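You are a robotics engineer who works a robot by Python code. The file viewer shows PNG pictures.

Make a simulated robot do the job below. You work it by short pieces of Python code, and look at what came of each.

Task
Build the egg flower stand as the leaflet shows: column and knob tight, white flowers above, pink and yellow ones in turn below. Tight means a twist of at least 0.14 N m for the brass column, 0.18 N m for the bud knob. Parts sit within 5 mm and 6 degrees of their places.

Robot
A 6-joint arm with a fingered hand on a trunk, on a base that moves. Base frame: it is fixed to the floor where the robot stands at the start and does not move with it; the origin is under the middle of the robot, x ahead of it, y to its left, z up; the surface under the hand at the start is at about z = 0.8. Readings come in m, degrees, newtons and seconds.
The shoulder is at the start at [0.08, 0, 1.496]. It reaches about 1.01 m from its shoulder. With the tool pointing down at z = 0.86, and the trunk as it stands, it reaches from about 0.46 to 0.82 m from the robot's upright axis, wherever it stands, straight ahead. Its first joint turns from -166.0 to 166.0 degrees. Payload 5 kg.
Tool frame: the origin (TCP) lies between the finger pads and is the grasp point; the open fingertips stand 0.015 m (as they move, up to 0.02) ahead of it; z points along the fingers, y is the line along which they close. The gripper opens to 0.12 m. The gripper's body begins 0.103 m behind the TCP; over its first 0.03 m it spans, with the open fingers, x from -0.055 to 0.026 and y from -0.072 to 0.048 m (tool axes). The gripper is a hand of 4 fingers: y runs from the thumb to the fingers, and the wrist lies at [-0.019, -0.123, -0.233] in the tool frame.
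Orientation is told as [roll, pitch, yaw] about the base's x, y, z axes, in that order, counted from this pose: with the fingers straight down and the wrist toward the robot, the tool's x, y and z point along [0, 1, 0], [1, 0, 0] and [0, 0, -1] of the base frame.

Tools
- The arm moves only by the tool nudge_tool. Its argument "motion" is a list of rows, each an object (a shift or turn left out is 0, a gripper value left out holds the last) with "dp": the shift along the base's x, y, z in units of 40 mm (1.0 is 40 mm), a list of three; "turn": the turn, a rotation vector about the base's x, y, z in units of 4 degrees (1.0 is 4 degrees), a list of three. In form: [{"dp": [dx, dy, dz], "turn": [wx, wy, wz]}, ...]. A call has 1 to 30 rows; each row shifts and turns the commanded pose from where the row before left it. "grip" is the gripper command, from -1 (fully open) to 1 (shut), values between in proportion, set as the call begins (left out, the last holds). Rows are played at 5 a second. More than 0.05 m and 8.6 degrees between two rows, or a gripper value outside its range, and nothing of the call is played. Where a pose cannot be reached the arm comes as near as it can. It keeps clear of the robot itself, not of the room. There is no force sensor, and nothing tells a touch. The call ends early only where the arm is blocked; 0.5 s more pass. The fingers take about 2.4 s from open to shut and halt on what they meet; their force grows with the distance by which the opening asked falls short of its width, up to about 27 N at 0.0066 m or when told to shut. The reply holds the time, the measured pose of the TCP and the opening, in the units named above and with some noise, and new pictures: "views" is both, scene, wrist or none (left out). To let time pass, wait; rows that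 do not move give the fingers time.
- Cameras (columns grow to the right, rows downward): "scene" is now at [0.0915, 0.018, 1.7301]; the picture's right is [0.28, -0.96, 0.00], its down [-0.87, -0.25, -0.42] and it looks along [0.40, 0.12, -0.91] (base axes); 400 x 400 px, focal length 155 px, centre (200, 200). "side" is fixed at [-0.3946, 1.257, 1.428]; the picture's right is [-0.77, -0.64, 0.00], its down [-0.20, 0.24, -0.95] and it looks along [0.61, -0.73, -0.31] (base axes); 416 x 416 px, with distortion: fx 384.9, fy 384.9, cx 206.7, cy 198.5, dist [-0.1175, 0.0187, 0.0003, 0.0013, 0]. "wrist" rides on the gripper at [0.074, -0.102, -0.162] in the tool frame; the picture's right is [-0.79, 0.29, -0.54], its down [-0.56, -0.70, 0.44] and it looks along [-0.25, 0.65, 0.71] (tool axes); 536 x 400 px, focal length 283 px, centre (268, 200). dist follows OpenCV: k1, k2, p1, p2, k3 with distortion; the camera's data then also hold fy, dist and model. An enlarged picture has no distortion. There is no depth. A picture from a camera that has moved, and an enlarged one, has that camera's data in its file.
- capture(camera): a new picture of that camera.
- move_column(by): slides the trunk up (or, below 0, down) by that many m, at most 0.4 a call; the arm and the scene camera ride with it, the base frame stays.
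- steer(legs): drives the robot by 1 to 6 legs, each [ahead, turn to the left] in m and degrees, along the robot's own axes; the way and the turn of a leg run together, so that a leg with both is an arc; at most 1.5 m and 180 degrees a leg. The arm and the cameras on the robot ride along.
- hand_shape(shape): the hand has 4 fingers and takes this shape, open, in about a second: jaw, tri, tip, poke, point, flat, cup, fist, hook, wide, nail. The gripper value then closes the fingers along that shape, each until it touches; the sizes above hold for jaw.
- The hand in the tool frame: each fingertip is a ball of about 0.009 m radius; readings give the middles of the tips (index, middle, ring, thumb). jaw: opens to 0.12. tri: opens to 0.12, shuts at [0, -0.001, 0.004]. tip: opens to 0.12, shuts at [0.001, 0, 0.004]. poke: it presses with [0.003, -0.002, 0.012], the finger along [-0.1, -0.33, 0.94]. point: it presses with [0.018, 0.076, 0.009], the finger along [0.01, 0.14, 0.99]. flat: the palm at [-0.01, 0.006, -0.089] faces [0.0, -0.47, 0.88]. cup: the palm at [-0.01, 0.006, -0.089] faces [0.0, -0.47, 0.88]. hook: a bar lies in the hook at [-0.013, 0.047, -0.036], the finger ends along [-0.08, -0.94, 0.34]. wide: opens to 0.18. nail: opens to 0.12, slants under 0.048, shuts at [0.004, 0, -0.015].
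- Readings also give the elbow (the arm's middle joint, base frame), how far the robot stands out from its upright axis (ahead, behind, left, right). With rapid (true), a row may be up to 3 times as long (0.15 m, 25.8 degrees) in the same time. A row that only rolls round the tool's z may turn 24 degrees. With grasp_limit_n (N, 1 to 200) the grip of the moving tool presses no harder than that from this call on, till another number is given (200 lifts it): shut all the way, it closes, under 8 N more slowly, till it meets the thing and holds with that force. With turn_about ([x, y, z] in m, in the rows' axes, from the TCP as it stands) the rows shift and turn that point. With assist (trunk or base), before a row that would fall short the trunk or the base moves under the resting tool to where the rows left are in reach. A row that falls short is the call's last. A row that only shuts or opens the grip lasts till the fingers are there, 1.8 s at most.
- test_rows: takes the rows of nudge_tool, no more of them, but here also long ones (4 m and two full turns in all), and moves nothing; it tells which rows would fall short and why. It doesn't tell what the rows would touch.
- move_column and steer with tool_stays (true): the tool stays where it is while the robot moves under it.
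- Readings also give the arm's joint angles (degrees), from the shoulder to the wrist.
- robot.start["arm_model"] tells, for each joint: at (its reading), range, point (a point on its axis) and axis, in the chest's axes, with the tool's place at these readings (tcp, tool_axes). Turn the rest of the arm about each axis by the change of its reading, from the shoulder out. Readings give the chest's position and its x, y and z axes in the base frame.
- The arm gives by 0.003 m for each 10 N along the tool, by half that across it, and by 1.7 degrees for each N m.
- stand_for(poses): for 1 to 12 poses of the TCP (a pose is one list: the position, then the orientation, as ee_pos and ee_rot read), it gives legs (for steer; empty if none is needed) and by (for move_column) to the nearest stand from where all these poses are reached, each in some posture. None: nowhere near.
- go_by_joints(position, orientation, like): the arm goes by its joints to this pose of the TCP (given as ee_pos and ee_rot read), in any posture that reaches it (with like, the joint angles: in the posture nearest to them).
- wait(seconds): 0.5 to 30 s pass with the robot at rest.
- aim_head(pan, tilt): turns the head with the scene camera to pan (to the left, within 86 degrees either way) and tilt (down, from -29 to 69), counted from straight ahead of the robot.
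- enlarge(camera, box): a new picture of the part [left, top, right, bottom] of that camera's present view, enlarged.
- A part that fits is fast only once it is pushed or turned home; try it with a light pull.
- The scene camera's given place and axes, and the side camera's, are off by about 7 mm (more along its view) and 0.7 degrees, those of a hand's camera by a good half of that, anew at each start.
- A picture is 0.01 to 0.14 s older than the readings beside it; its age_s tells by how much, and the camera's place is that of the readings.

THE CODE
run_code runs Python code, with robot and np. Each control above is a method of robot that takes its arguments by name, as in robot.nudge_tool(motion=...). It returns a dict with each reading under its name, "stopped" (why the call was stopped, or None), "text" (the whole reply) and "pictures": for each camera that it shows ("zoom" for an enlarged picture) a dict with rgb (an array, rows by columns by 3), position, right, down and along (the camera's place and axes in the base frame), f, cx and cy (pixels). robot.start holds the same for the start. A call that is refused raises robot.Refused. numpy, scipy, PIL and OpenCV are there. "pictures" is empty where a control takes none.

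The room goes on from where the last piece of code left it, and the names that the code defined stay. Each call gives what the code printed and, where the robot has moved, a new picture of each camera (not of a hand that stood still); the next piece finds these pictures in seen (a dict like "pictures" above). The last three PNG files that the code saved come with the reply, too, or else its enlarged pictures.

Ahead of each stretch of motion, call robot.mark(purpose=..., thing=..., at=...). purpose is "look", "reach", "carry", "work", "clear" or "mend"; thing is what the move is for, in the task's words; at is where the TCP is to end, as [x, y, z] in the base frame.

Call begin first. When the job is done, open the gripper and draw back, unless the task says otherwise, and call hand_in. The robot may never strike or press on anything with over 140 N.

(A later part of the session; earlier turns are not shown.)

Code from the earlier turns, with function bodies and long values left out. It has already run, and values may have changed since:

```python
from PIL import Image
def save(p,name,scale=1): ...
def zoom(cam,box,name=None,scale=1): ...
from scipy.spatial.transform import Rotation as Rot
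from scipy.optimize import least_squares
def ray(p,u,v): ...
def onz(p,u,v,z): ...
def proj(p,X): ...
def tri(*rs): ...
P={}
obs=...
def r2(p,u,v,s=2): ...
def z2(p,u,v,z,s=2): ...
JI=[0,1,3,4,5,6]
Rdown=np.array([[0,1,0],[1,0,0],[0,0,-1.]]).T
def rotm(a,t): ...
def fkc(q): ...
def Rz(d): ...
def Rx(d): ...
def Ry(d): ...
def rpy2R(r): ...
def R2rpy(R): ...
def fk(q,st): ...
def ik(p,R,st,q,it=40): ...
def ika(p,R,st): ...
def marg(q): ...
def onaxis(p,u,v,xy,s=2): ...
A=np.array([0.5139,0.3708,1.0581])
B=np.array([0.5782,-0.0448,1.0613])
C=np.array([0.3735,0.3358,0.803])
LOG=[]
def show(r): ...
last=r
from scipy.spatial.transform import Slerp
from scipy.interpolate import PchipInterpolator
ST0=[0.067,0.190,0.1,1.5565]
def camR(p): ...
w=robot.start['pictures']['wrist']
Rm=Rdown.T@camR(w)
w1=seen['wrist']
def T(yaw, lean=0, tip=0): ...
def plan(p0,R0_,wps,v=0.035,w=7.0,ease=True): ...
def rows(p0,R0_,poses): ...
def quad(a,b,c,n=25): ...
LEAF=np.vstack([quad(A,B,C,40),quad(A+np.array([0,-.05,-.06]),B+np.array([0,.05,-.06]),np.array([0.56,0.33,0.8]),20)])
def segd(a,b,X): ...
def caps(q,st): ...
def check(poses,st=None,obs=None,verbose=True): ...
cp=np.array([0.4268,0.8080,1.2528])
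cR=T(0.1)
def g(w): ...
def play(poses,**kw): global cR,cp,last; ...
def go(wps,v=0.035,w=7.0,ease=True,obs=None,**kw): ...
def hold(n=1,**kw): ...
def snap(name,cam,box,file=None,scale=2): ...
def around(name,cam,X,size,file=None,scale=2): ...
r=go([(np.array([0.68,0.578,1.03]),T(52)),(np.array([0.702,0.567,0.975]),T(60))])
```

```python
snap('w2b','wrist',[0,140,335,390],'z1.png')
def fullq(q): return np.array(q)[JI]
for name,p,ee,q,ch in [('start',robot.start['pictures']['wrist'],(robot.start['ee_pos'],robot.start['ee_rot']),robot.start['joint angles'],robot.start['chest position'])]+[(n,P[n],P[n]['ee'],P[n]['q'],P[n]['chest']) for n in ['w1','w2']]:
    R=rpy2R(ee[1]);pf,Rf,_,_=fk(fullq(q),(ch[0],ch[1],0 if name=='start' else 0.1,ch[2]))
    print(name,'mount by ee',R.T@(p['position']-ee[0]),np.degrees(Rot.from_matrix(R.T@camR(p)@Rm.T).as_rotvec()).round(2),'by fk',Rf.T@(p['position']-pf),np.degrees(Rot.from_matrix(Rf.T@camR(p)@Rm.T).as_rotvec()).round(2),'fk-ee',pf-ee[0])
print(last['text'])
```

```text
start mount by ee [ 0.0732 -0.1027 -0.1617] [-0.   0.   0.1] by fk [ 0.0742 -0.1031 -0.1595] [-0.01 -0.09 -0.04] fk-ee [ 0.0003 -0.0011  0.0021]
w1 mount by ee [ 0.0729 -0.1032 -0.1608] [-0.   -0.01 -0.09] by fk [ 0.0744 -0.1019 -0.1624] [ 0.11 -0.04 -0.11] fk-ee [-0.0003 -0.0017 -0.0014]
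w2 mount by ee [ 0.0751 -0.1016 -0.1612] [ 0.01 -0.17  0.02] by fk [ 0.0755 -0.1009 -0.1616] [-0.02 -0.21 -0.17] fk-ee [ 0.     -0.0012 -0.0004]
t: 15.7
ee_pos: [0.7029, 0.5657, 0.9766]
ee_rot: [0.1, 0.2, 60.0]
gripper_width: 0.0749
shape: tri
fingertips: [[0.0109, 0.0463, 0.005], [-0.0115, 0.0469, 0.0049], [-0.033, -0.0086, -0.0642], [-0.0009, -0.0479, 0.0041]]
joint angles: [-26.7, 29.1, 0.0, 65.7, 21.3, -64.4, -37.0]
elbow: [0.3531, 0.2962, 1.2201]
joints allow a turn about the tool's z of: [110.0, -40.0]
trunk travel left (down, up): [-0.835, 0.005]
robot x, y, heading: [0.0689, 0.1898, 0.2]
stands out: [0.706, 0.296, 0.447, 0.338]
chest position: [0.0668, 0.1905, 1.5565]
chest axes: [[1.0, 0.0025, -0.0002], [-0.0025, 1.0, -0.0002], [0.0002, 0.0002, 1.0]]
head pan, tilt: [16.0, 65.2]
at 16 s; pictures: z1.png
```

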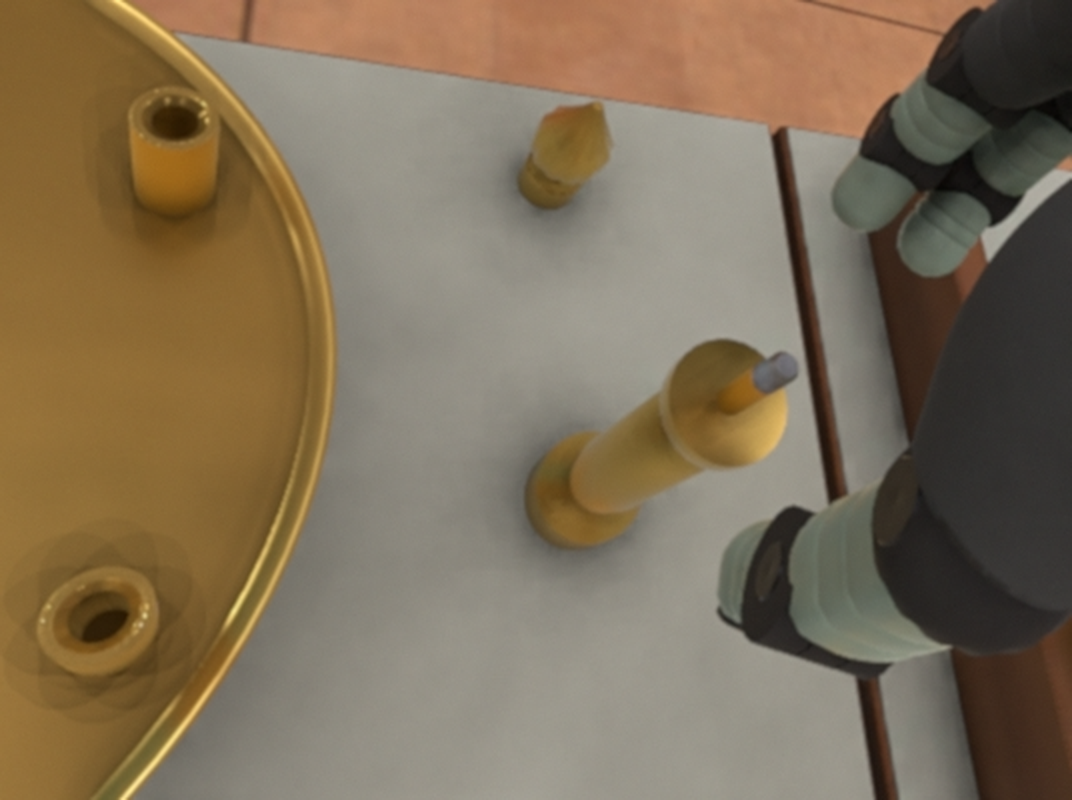

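```python
for k in P:
    if 'cam' not in P[k]: P[k]['cam']={'s':'side','c':'scene','w':'wrist'}[k[0]]
for k in ['s_tips','c_tips','w_tips','w_all','w0']:
    P[k]['ee']=([0.3611,0.6174,1.1928],[0,0,0.05])
OBS=[]
def add(pic,sig=1.5,**kw):
    for k,v in kw.items(): OBS.append((pic,k,v[0],v[1],sig))
for k,o in obs.items():
    for pic,q in zip(['c_tray','w_all','s_all'],o): add(pic,**{k:q})
add('w1',A=(536,546),B=(706,773),F=(197,635),knob=(624,299),tc=(666,165))
add('w2',2,knob=(468,95),col=(681,390),cup=(616,431),tc=(663,115))
add('w2b',2,A=(174,117),B=(98,620),col=(785,366))
add('s2',col=(418,378),A=(485,723),B=(785,597),knob=(98,809),cup=(429,474))
add('c2',col=(386,336),knob=(210,400),A=(200,547),B=(386,585),C=(428,758),F=(43,673),stud=(245,736),tc=(228,305),cup=(395,368))
add('s_c1',col=(461,22),cup=(473,131),A=(541,422),F=(604,618),knob=(92,522))
add('s_top',stud=(201,592),B=(103,320),C=(530,342),D=(654,521),E=(301,702),u1=(322,152),u2=(608,135),u3=(467,239))
add('c_top',u1=(365,260),u2=(439,355),hub=(369,347))
add('c_tray',tc=(381,48),cup=(517,81))
add('s_fl',3,eY=(134,225),eW=(227,187),eP=(312,153))
add('c_fl',3,eY=(189,226),eW=(375,262),eP=(569,301))
# fingertips (tool coordinates)
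TIP=[('w2',(0.0109,0.0463,0.005),773,200,3),('w2',(-0.0115,0.0469,0.0049),846,252,3),
('s2',(0.0109,0.0463,0.005),260,350,4),('s2',(-0.0009,-0.0479,0.0041),580,297,4),
('s_tips',(0.0083,0.068,0.0043),89,382,4),('s_tips',(-0.0143,0.0693,0.004),166,372,4),('s_tips',(-0.0357,0.0685,0.0002),234,338,4),('s_tips',(0.0004,-0.0684,0.002),530,465,6),
('c_tips',(-0.0357,0.0685,0.0002),563,457,5)]
TIP=TIP[:-1]
def corr(p,x,n=None):
    R=camR(p);q=dict(p);x=np.array(x)
    if n is not None: x=x+n
    R2=R@Rot.from_rotvec(np.radians(x[3:])).as_matrix()
    q['position']=p['position']+R@x[:3];q['right'],q['down'],q['along']=R2.T;return q
def key(p): return (p['cam'],)+tuple(np.round(p['position'],4))
CAL={};NO={};LM={}
def bundle(extra=None):
    global CAL,NO,LM
    names=sorted({o[1] for o in OBS});keys=sorted({key(P[o[0]]) for o in OBS+TIP if P[o[0]]['cam']!='side'})
    X0=[LM[n] if n in LM else tri(*[r2(P[o[0]],o[2],o[3]) for o in OBS if o[1]==n])[0] for n in names]
    cams=['side','scene','wrist'];sg={'side':[.005,.005,.009,.5,.5,.5],'scene':[.005,.005,.009,.5,.5,.5],'wrist':[.003,.003,.005,.3,.3,.3]}
    ns=np.array([.0007]*3+[.1]*3)
    def un(x):
        return {c:x[6*i:6*i+6]*sg[c] for i,c in enumerate(cams)},{k:x[18+6*i:24+6*i]*ns for i,k in enumerate(keys)},dict(zip(names,x[18+6*len(keys):].reshape(-1,3)))
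    def f(x):
        c,n,L=un(x);res=list(x[:18+6*len(keys)]);cache={}
        def cam(pic):
            if pic not in cache: p=P[pic];cache[pic]=corr(p,c[p['cam']],n.get(key(p)))
            return cache[pic]
        for pic,nm,u,v,s in OBS: res+=list((proj(cam(pic),L[nm])*2-[u,v])/s)
        for pic,t,u,v,s in TIP:
            ee=P[pic]['ee'];res+=list((proj(cam(pic),np.array(ee[0])+rpy2R(ee[1])@t)*2-[u,v])/s)
        if extra: res+=list(extra(L))
        return np.array(res)
    sol=least_squares(f,np.r_[np.zeros(18+6*len(keys)),np.ravel(X0)],x_scale='jac')
    CAL,NO,LM=un(sol.x);res=sol.fun[18+6*len(keys):]
    cov=np.linalg.inv(sol.jac.T@sol.jac);sd=np.sqrt(np.diag(cov))[18+6*len(keys):].reshape(-1,3)
    for c in CAL: print(c,CAL[c])
    for n,s in zip(names,sd): print(n,LM[n],(s*1000).round(1))
    print('rms',res.std())
    for o,e in zip(OBS+TIP,res[:2*len(OBS+TIP)].reshape(-1,2)):
        if np.abs(e).max()>1.8: print('big',o,e.round(1))
def ex1(L):
    zs=np.array([L[k][2] for k in 'ABCDEF']);return list((zs-zs.mean())/0.0002)+list((L['col'][:2]-L['cup'][:2])/0.0002)+[(L['u1'][2]-L['u3'][2])/.0002,(L['u2'][2]-L['u3'][2])/.0002]+list((L['hub']-(L['u1']+L['u2']+L['u3'])/3)[:2]/0.0003)+list((L['stud']-sum(L[k] for k in 'ABCDEF')/6)[:2]/0.0003)
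LM={'u3':np.array([0.6685,0.3367,0.8345]),'hub':np.array([0.707,0.3027,0.8142])}
bundle(ex1)
def C_(p):
    if isinstance(p,str): p=P[p]
    return corr(p,CAL[p['cam']],NO.get(key(p)))
```

```text
side [-0.0006  0.0006 -0.0035  0.1588  0.032   0.0815]
scene [-0.0003  0.0044 -0.0025  0.1557 -0.4136  0.3013]
wrist [ 0.0013  0.0031  0.0021 -0.1953 -0.0118 -0.34  ]
A [0.5706 0.6415 0.9071] [0.7 0.6 0.7]
B [0.5754 0.5351 0.907 ] [0.8 0.6 0.7]
C [0.485  0.4778 0.9071] [0.9 0.8 0.7]
D [0.3909 0.5272 0.9071] [1.  0.9 0.7]
E [0.3866 0.6331 0.907 ] [0.9 0.8 0.7]
F [0.4752 0.6911 0.9072] [0.8 0.7 0.7]
col [0.6972 0.5715 0.9563] [0.7 0.5 0.7]
cup [0.6972 0.5715 0.926 ] [0.7 0.5 0.8]
eP [ 0.515  -0.3161  0.9806] [3.2 3.5 2.7]
eW [ 0.5105 -0.2338  0.9815] [3.  3.  2.4]
eY [ 0.5072 -0.1537  0.9806] [2.7 2.7 2.2]
hub [0.7004 0.3086 0.8228] [1.4 1.  2. ]
knob [0.6854 0.695  0.865 ] [0.8 0.6 0.9]
stud [0.4805 0.5844 0.8827] [0.8 0.7 0.8]
tc [0.7948 0.7457 0.8022] [1.7 1.4 2.3]
u1 [0.7465 0.324  0.8413] [1.4 1.1 1.1]
u2 [0.6912 0.2604 0.8413] [1.5 1.2 1.1]
u3 [0.6634 0.3413 0.8413] [1.6 1.2 1.1]
rms 0.6674573471672804
big ('c_tray', 'col', 497, 41, 1.5) [-0.3 -1.8]
big ('w1', 'tc', 666, 165, 1.5) [-2.   1.2]
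big ('c_top', 'u2', 439, 355, 1.5) [0.8 2.4]
at 16 s; pictures: none, as the robot has not moved
```

```python
MT=np.array([0.0739,-0.1022,-0.1613])
def actual(r=None):
    r=r or last;w=robot.capture(camera='wrist')['pictures']['wrist']
    R1=rpy2R(r['ee_rot']);R2=camR(w)@Rm.T
    R=Rot.from_matrix([R1,R2]).mean().as_matrix()
    return (np.array(r['ee_pos'])+w['position']-R@MT)/2,R
a,R=actual();print(a-cp)
cp=cp+np.array([0.0012,-0.0005,0.0012])
r=go([(np.array([0.6972,0.5715,0.95]),T(60)),(np.array([0.6972,0.5715,0.893]),T(60))],v=0.025,grip=g(0.06))
print(actual()[0]-cp)
around('w3','wrist',[0.697,0.5715,0.89],160,'z1.png')
around('s3','side',[0.697,0.5715,0.91],70,'z2.png')
for k,f_ in (('w3','z1.png'),('s3','z2.png')): print(proj(C_(k),[LM['col'],LM['cup']])*2)
```

```text
[ 0.0006 -0.0008  0.0016]
n 6 clear (np.float64(0.043), 5, 'fore') margin 45.6 last q [-28.  31.  48.  25. -49. -44.]
t 17.3 stop None pos [0.6973, 0.5707, 0.8915] rot [0.0, 0.3, 59.8] err mm [ 0.1 -0.8 -1.5] deg [-0.26  0.15 -0.2 ] w 0.0598 chest z 1.5565
[-0.0002 -0.0007 -0.001 ]
[[853.4633 191.5986]
 [681.887  287.6447]]
[[407.8827 285.3733]
 [417.5286 378.9693]]
at 17 s; pictures: scene, wrist, side, z1.png, z2.png
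```

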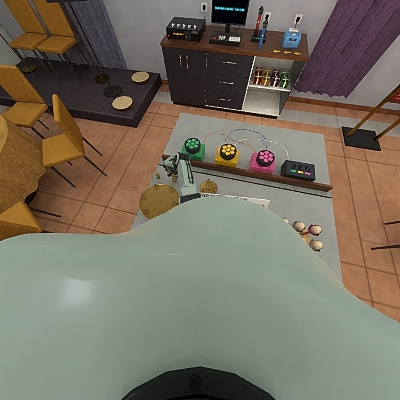

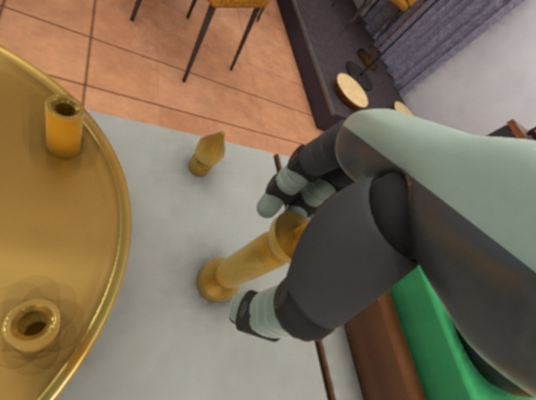

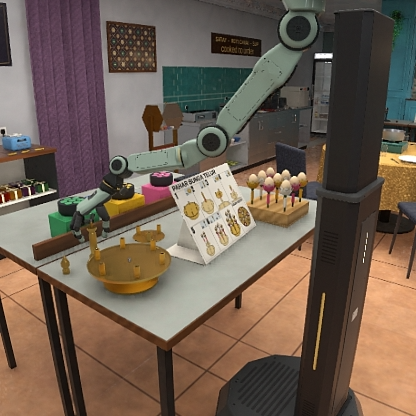

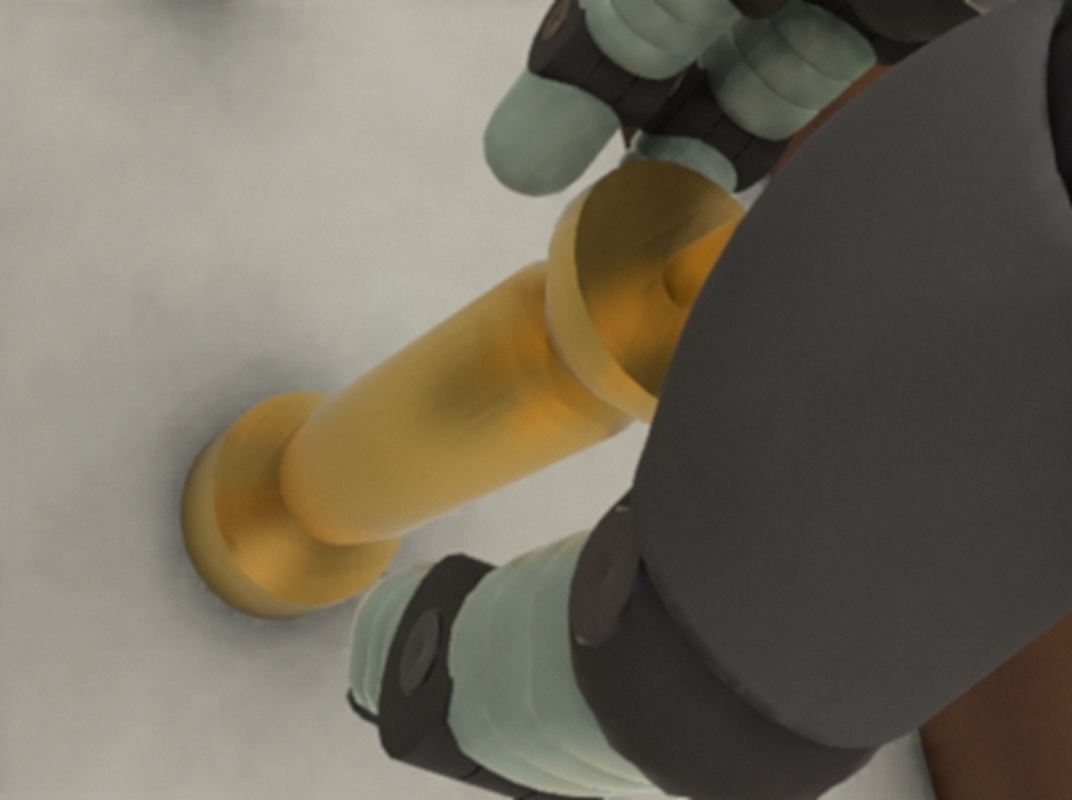

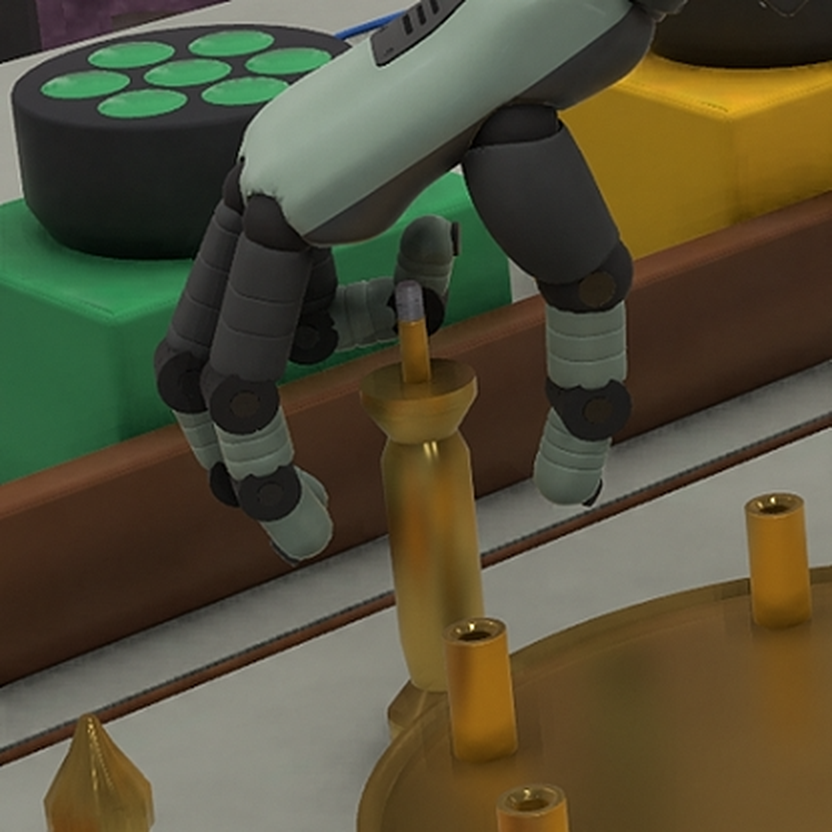

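```python
r=hold(1,grip=1,grasp_limit_n=22);print(r['fingertips'])
around('w4','wrist',[0.697,0.5715,0.85],160,'z1.png')
snap('s4','side',[58,205,128,275],'z2.png')
for k,f_ in (('w4','z1.png'),('s4','z2.png')): print(proj(C_(k),[LM['col'],LM['cup']])*2)
```

```text
t 19.6 stop None pos [0.6973, 0.5709, 0.8914] rot [0.0, 0.3, 59.8] err mm [ 0.1 -0.6 -1.6] deg [-0.26  0.15 -0.2 ] w 0.017 chest z 1.5565
[[0.011, 0.0158, 0.0053], [-0.0109, 0.0161, 0.0042], [-0.0335, -0.0071, -0.0674], [0.0001, -0.0202, 0.0037]]
[[985.004  122.8805]
 [813.1426 218.8777]]
[[397.13   169.6818]
 [406.7639 263.1624]]
at 20 s; pictures: scene, wrist, side, z1.png, z2.png
```

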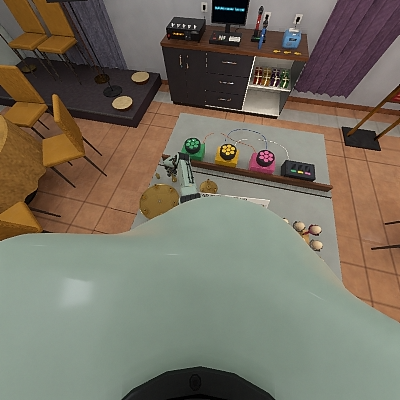

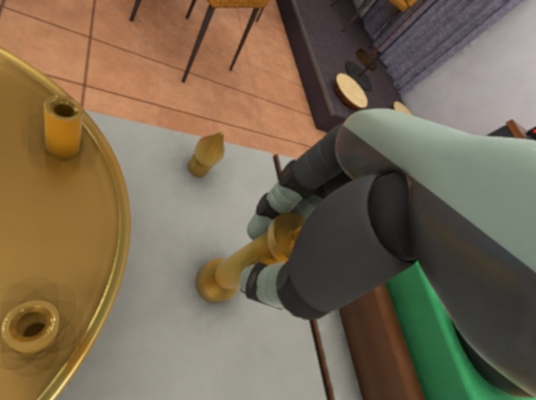

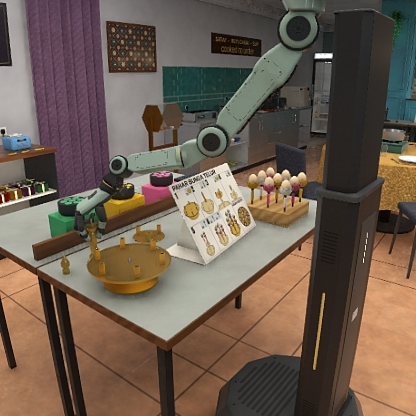

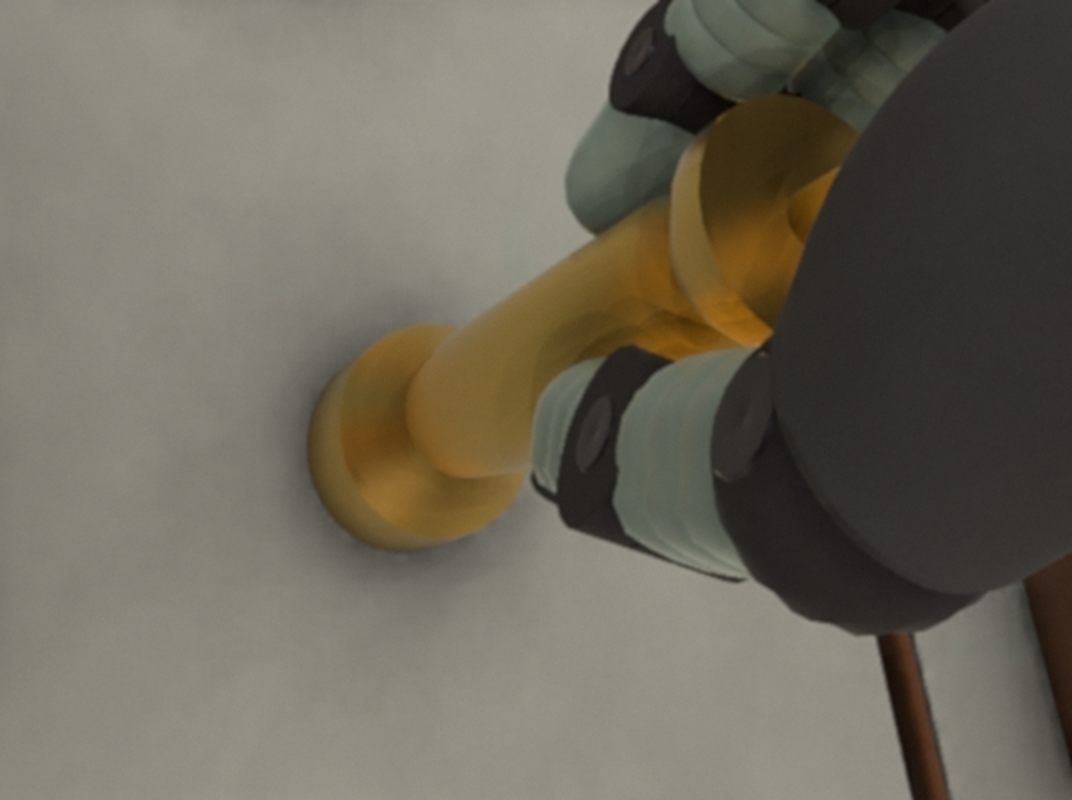

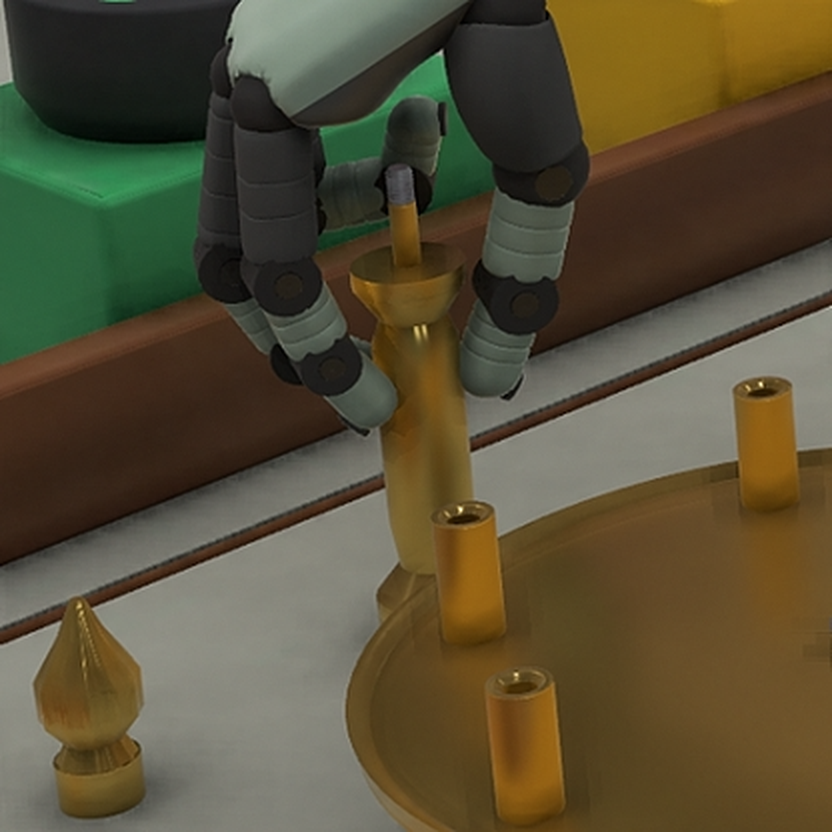

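```python
robot.mark(purpose='carry',thing='brass column',at=[0.4805,0.5844,0.975])
sx,sy=LM['stud'][:2]
r=go([(np.array([0.695,0.572,0.96]),T(62)),(np.array([0.65,0.575,1.015]),T(80)),(np.array([0.53,0.582,1.018]),T(130)),(np.array([sx,sy,0.984]),T(155))],v=0.03,w=7)
print(r['fingertips'],r['joint angles'],r.get("joints allow a turn about the tool's z of"))
print(actual()[0]-cp)
around('w5','wrist',[sx,sy,0.895],130,'z1.png')
around('s5','side',[sx,sy,0.93],75,'z2.png')
around('c5','scene',[sx,sy,0.90],60,'z3.png')
```

```text
n 18 clear (np.float64(0.05), 0, 'fore') margin 4.9 last q [ -38.   30.   65.   35. -110. -109.]
t 23.6 stop None pos [0.4792, 0.5868, 0.9819] rot [-0.1, 0.0, 154.9] err mm [-1.3  2.4 -2.1] deg [ 0.09 -0.04 -0.1 ] w 0.0155 chest z 1.5565
[[0.0126, 0.0148, 0.0051], [-0.0109, 0.0161, 0.0042], [-0.033, -0.0065, -0.0771], [0.0, -0.019, 0.0035]] [-38.4, 29.6, 0.0, 65.9, 35.0, -110.0, -108.4] [210.0, -10.0]
[-0.002   0.0026 -0.0017]
at 24 s; pictures: scene, wrist, side, z1.png, z2.png, z3.png
```

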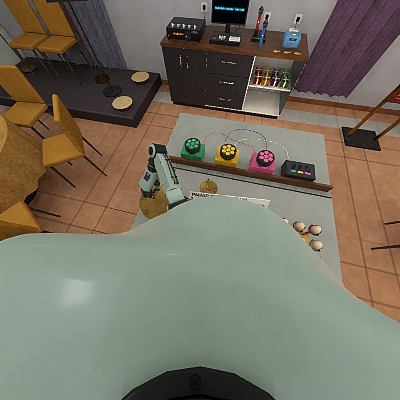

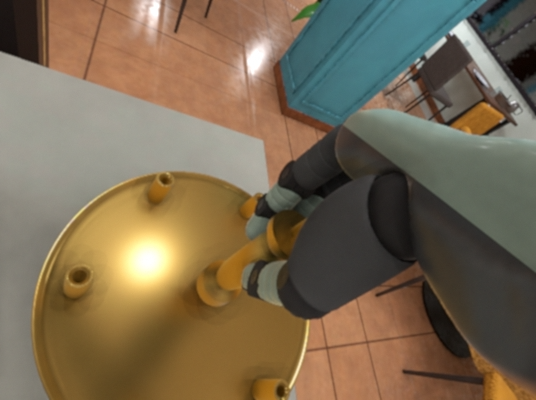

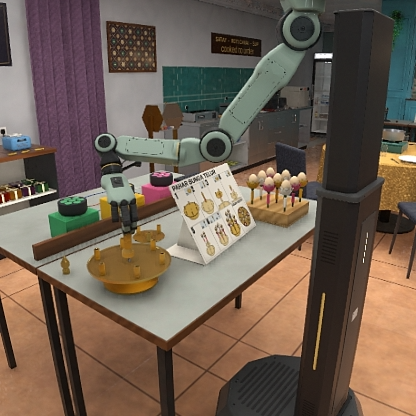

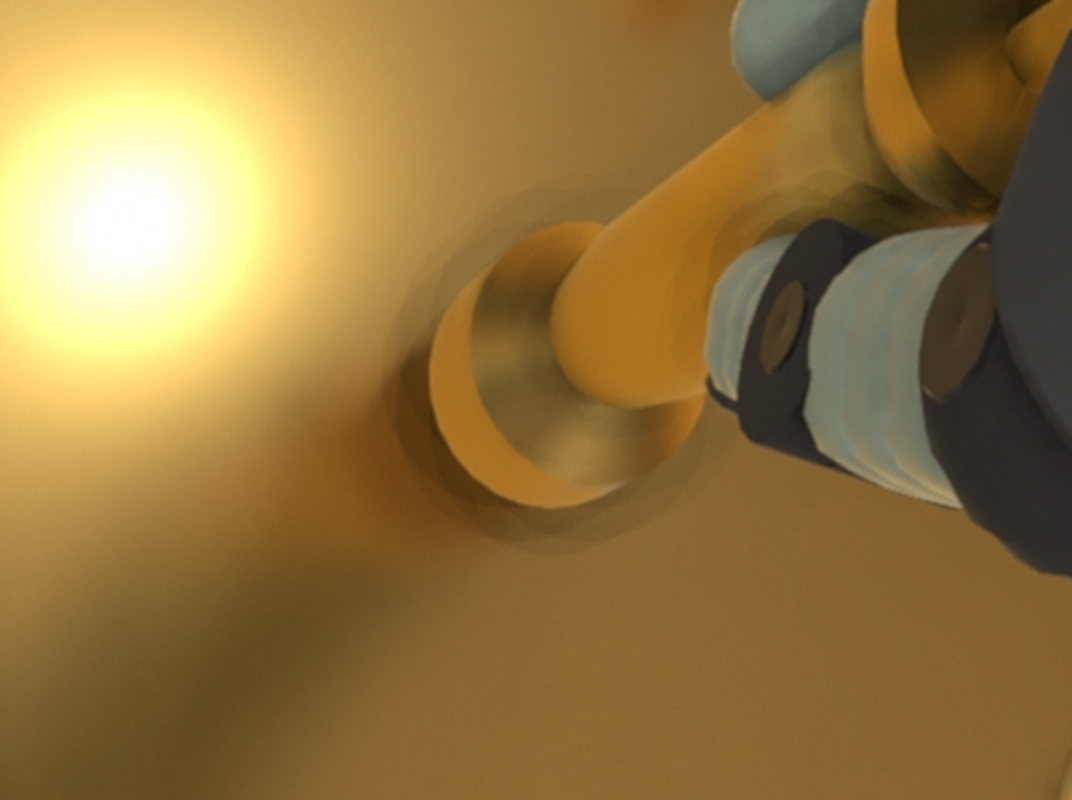

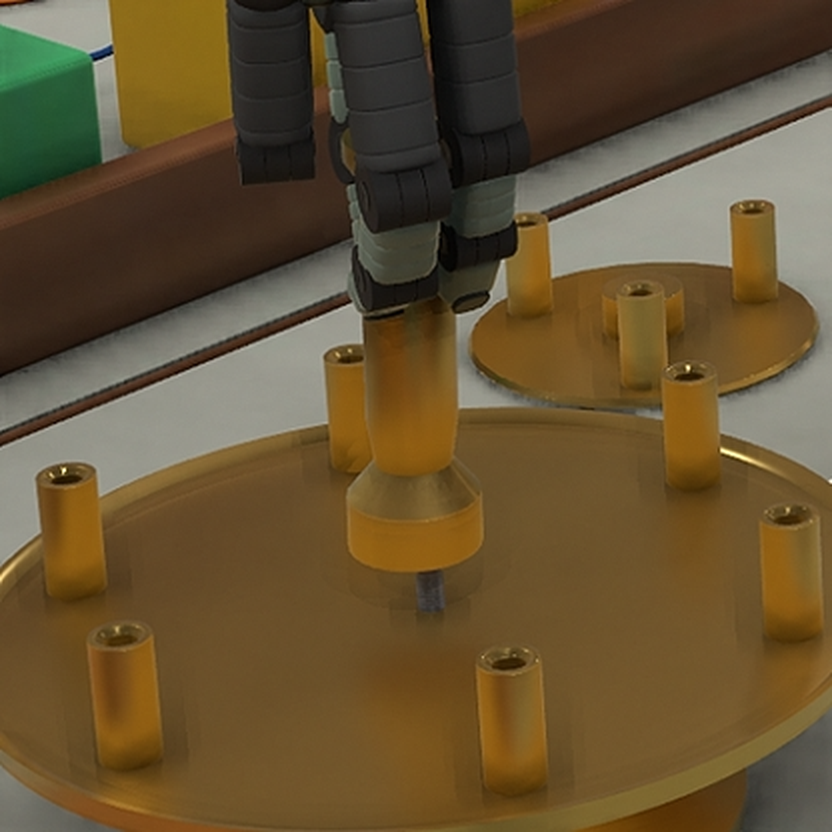

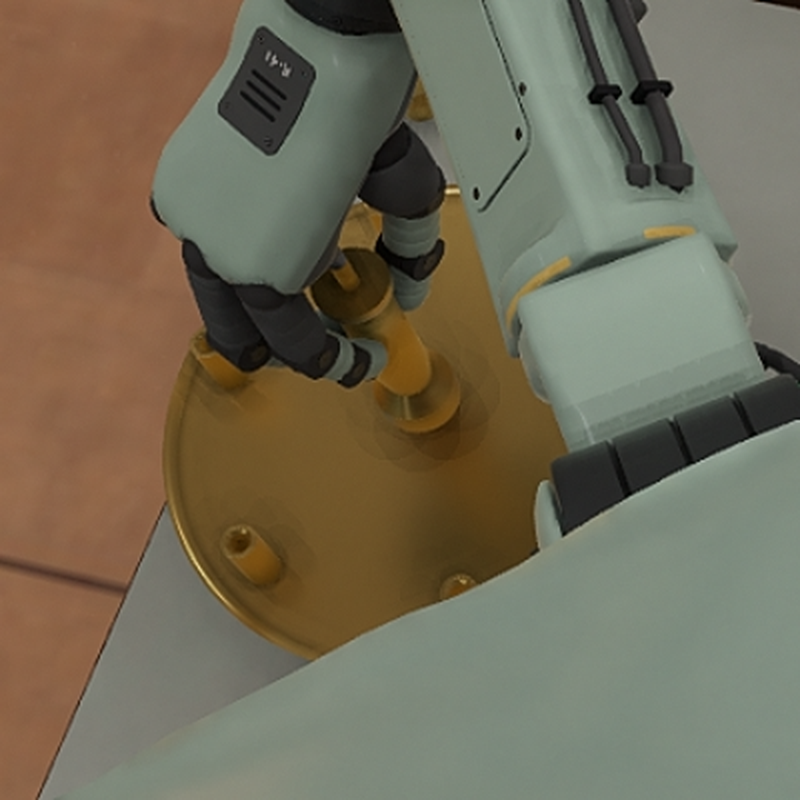

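```python
from PIL import ImageDraw
def circ(c,r,n=(0,0,1),m=72):
    n=np.array(n,float);n/=np.linalg.norm(n);a=np.cross(n,[1,0.01,0]);a/=np.linalg.norm(a);b=np.cross(n,a);t=np.linspace(0,2*np.pi,m)
    return np.array(c)+r*(np.cos(t)[:,None]*a+np.sin(t)[:,None]*b)
def overlay(name,curves,file,s=2,col=(0,255,255)):
    p=C_(name);im=Image.fromarray(np.asarray(p['rgb']).astype(np.uint8));im=im.resize((im.width*s,im.height*s),Image.LANCZOS);d=ImageDraw.Draw(im)
    for c in curves:
        uv=proj(p,np.atleast_2d(c))*s
        if len(uv)==1: u,v=uv[0];d.line([u-5,v,u+5,v],fill=(255,0,0));d.line([u,v-5,u,v+5],fill=(255,0,0))
        else:
            for u,v in uv: d.point([u,v],fill=col);d.point([u+1,v],fill=col)
    im.save(file)
snap('w5b','wrist',[20,160,341,400])
overlay('w5b',[circ(LM[k],0.0087) for k in 'ABCDEF'],'z1.png')
def cd(p,c,r,pts,n=(0,0,1)):
    uv=proj(p,circ(c,r,n,1500))*2
    return [np.linalg.norm(uv-q,axis=1).min() for q in pts]
def fcol(x):
    c=x[:3];r=x[3];h=x[4];res=[]
    res+=cd(C_('w5'),c,r,[(430,380),(440,425),(470,472),(510,498),(555,508)])
    res+=cd(C_('w5'),c+[0,0,h],r,[(472,330),(480,400),(520,455),(570,483),(620,484),(670,450),(700,402),(580,222),(530,238)])
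    res+=cd(C_('s5'),c,r,[(416,572),(348,540),(483,538),(375,565),(455,564)])
    res+=cd(C_('s5'),c+[0,0,h],r,[(416,521),(346,495),(483,492)])
    return res
s=least_squares(fcol,[0.479,0.587,0.891,0.0187,0.014],x_scale=0.001,diff_step=None,method='trf',jac='3-point') 
from scipy.optimize import minimize
s=minimize(lambda x:np.sum(np.square(fcol(x/1000))),np.array([479,587,891,18.7,14.]),method='Powell');x=s.x/1000;print(x,np.round(fcol(x),1),x[:3]-LM['stud'],x[:3]-actual()[0])
overlay('s5',[circ(x[:3],x[3]),circ(x[:3]+[0,0,x[4]],x[3]),circ(LM['stud'],0.004),circ(LM['stud']-[0,0,0.012],0.004)]+[circ(LM[k],0.0087) for k in 'ABCDEF'],'z2.png')
overlay('c5',[circ(x[:3],x[3]),circ(x[:3]+[0,0,x[4]],x[3]),circ(x[:3]+[0,0,0.125],0.018)]+[circ(LM[k],0.0087) for k in 'ABCDEF'],'z3.png')
```

```text
[0.4796 0.5887 0.894  0.0187 0.0152] [0.5 0.6 0.6 0.8 3.5 1.3 0.5 2.  0.2 0.8 3.7 1.3 1.3 1.2 1.4 3.6 0.3 2.8 1.9 0.3 0.7 3.9] [-0.0009  0.0044  0.0113] [ 0.0011  0.0018 -0.0883]
at 24 s; pictures: z1.png, z2.png, z3.png
```

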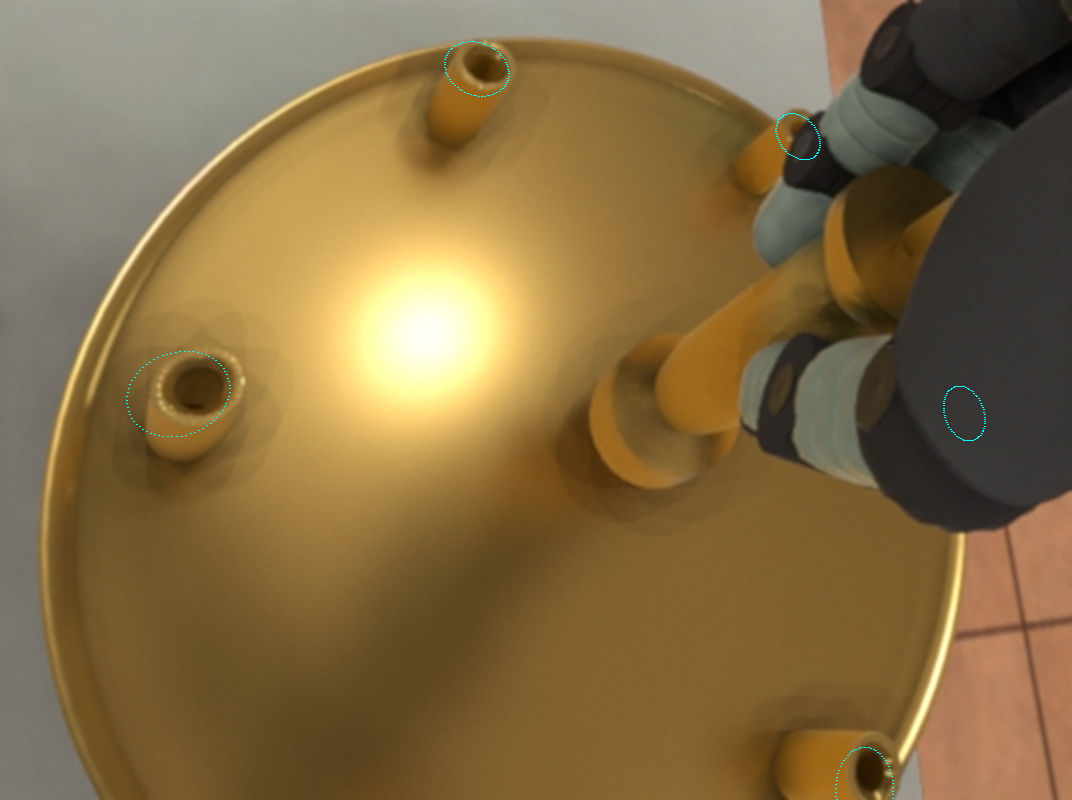

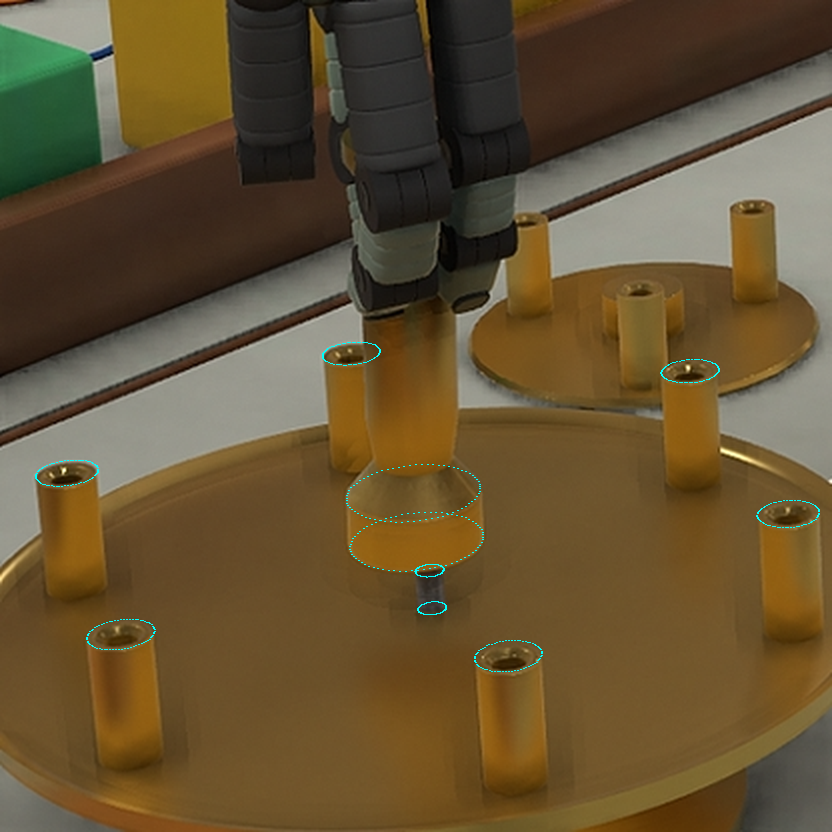

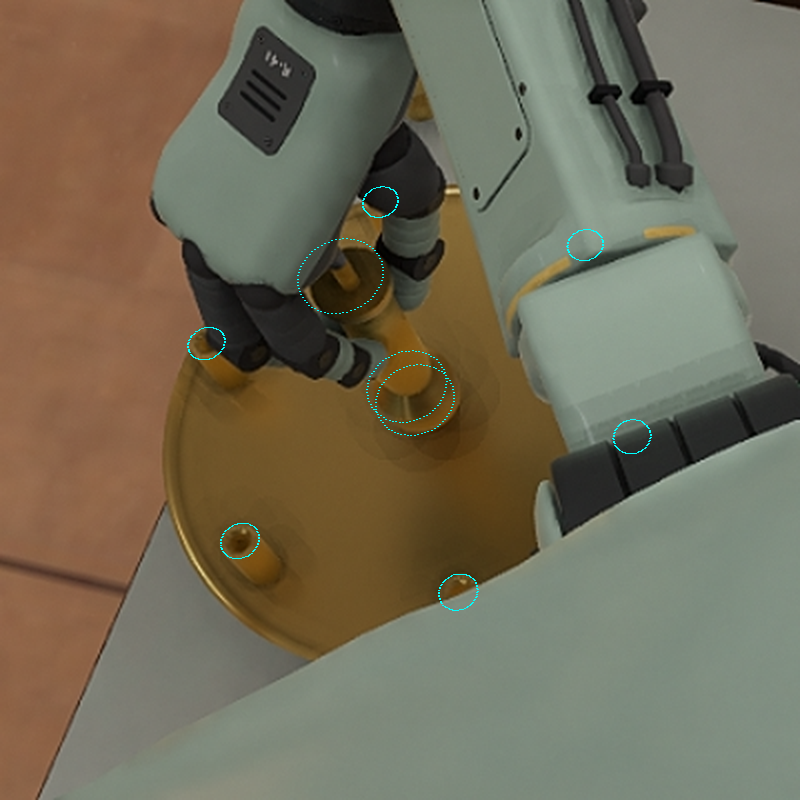

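```python
add('w5b',2,C=(199,385),D=(485,66),A=(874,769))
add('s5',1.2,A=(66,474),F=(120,635),E=(508,659),D=(789,515),C=(689,372))
add('c5',1.5,E=(239,540))
bundle(ex1)
s=minimize(lambda x:np.sum(np.square(fcol(x/1000))),np.array([479,587,891,18.7,14.]),method='Powell');x=s.x/1000;print(x,np.round(fcol(x),1),x[:3]-LM['stud'],x[:3]-actual()[0])
print(NO[key(P['w5'])])
overlay('w5b',[circ(LM[k],0.008) for k in 'ABCDEF']+[circ(x[:3],x[3]),circ(x[:3]+[0,0,x[4]],x[3]),circ(x[:3]+[0,0,0.125],0.017)],'z1.png')
overlay('c5',[circ(x[:3],x[3]),circ(x[:3]+[0,0,x[4]],x[3]),circ(x[:3]+[0,0,0.125],0.017)]+[circ(LM[k],0.008) for k in 'ABCDEF'],'z3.png')
```

```text
side [-0.0024  0.0007 -0.0066  0.1572  0.1604  0.0884]
scene [-0.0011  0.0052 -0.0056  0.0989 -0.3895  0.4045]
wrist [ 0.0008  0.0026  0.0001 -0.3035 -0.0012 -0.1379]
A [0.5691 0.6422 0.9073] [0.5 0.5 0.7]
B [0.5738 0.5355 0.9072] [0.5 0.5 0.7]
C [0.4835 0.4784 0.9072] [0.6 0.6 0.7]
D [0.3893 0.5279 0.9072] [0.7 0.6 0.7]
E [0.385  0.6343 0.9072] [0.6 0.6 0.7]
F [0.4739 0.6921 0.9074] [0.6 0.6 0.7]
col [0.6963 0.5716 0.9564] [0.6 0.4 0.7]
cup [0.6963 0.5716 0.926 ] [0.6 0.4 0.8]
eP [ 0.5123 -0.3174  0.9809] [2.9 3.4 2.5]
eW [ 0.5079 -0.235   0.9817] [2.7 2.9 2.3]
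eY [ 0.5048 -0.1547  0.9808] [2.4 2.6 2.1]
hub [0.6988 0.3083 0.8226] [1.2 1.  2. ]
knob [0.6844 0.6954 0.8651] [0.7 0.6 0.9]
stud [0.479  0.5851 0.883 ] [0.5 0.5 0.8]
tc [0.7942 0.746  0.802 ] [1.6 1.4 2.3]
u1 [0.745  0.3237 0.8413] [1.3 1.  1.1]
u2 [0.6896 0.2601 0.8413] [1.3 1.1 1.1]
u3 [0.6619 0.3411 0.8413] [1.4 1.2 1.1]
rms 0.6885311404967438
big ('c_tray', 'col', 497, 41, 1.5) [-0.  -1.8]
big ('w1', 'A', 536, 546, 1.5) [-2.1  0.6]
big ('w1', 'F', 197, 635, 1.5) [ 1.9 -1.2]
big ('w1', 'tc', 666, 165, 1.5) [-2.2  1.2]
big ('c_top', 'u2', 439, 355, 1.5) [0.8 2.3]
[0.4806 0.5875 0.8928 0.0188 0.0154] [0.3 0.5 0.7 0.8 3.5 1.3 0.5 1.9 0.2 0.8 3.7 1.5 1.4 1.  1.3 3.5 0.5 2.7 1.7 0.1 0.6 3.2] [0.0015 0.0024 0.0098] [ 0.002   0.0006 -0.0895]
[-0.0003  0.0002 -0.0006 -0.0613 -0.0079  0.0783]
at 24 s; pictures: z1.png, z3.png
```

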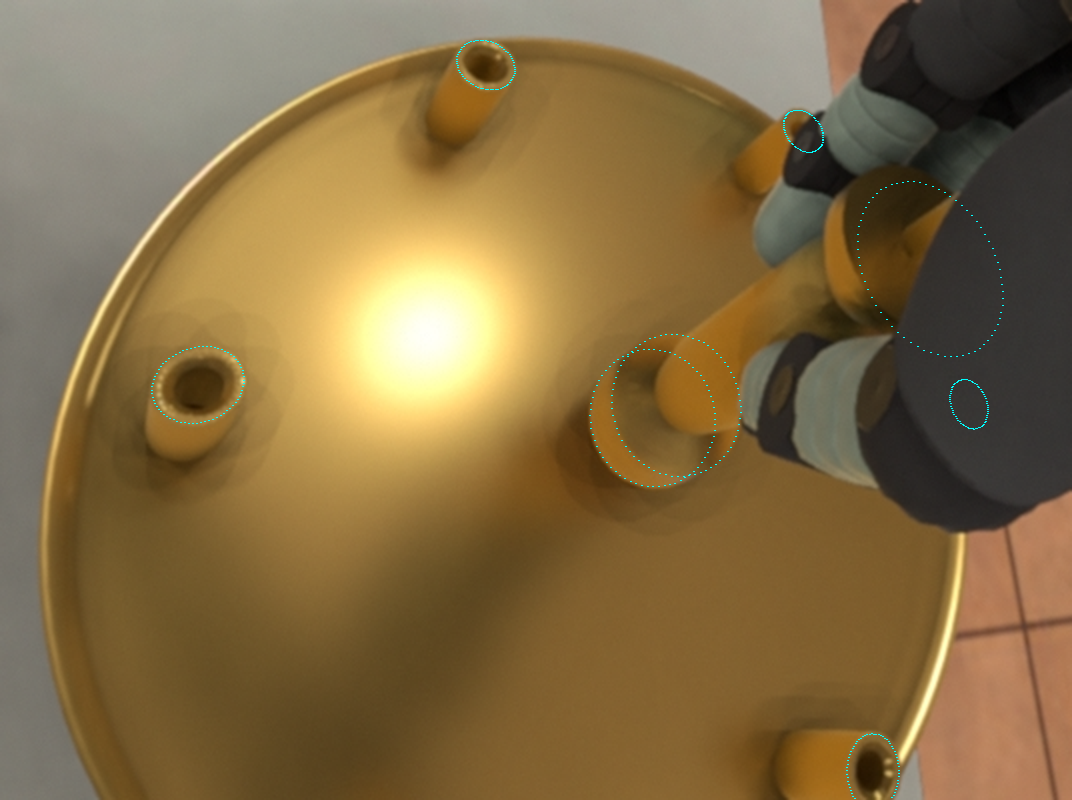

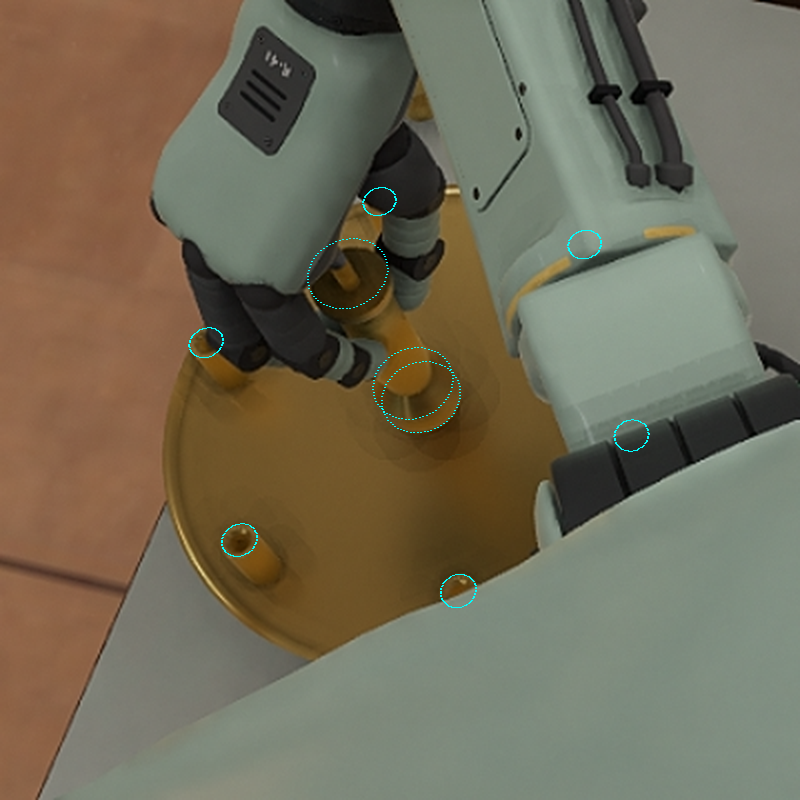

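```python
base=x[:3].copy()
def ftop(y):
    c=np.r_[y[:2],base[2]+0.125];r=y[2]
    return cd(C_('w5'),c,r,[(897,5),(897,40),(905,90),(930,140),(965,180)])+cd(C_('w5b'),c,r,[(900,166),(870,172),(935,176)])+cd(C_('w5'),c,0.004,[(1006,55),(1020,85)])+list(proj(C_('c5'),c)*2-[350,284])
s=minimize(lambda y:np.sum(np.square(ftop(y/1000))),np.array([479,587,17.]),method='Powell');y=s.x/1000;print(y,np.round(ftop(y),1),y[:2]-base[:2],np.degrees((y[:2]-base[:2])/0.125))
```

```text
[0.4775 0.5848 0.0172] [ 0.5  0.5  2.5  1.5  1.2  1.8  1.8  1.1  0.1  2.1  0.2 -3. ] [-0.003  -0.0027] [-1.3902 -1.2515]
at 24 s; pictures: none, as the robot has not moved
```

```python
def align(a):
    a=np.array(a,float);a/=np.linalg.norm(a);v=np.cross(a,[0,0,1.]);return Rot.from_rotvec(v).as_matrix()
Rc=align(np.r_[y[:2]-base[:2],0.125])
a,Ra=actual();cp=a.copy()
rel=Rc@(a-base);Rn=Rc@cR
st=LM['stud'].copy()
r=go([(st+[0,0,0.004]+rel,Rn),(st+[0,0,-0.004]+rel,Rn)],v=0.004)
print(r['fingertips'],actual()[0]-cp)
snap('s6','side',[95,225,160,290],'z2.png')
snap('w6','wrist',[20,160,341,400])
b6=st+[0,0,-0.004]
overlay('s6',[circ(b6,x[3]),circ(b6+[0,0,x[4]],x[3]),circ(LM['stud']-[0,0,0.012],0.004)]+[circ(LM[k],0.008) for k in 'ABCDEF'],'z2.png')
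overlay('w6',[circ(LM[k],0.008) for k in 'ABCDEF']+[circ(b6,x[3]),circ(b6+[0,0,x[4]],x[3]),circ(b6+[0,0,0.125],0.017)],'z1.png')
```

```text
n 6 clear (np.float64(0.108), 5, 'fore') margin 5.4 last q [ -39.   32.   60.   34. -108. -110.]
t 25.1 stop None pos [0.4796, 0.5847, 0.9694] rot [1.6, -0.6, 154.9] err mm [ 0.4 -1.8  0.9] deg [ 0.05 -0.17 -0.09] w 0.0155 chest z 1.5565
[[0.0126, 0.0148, 0.0051], [-0.0109, 0.0161, 0.0042], [-0.0326, -0.0047, -0.0768], [0.0011, -0.0186, 0.0033]] [ 0.0001 -0.0014  0.0003]
at 25 s; pictures: scene, wrist, side, z2.png, z1.png
```

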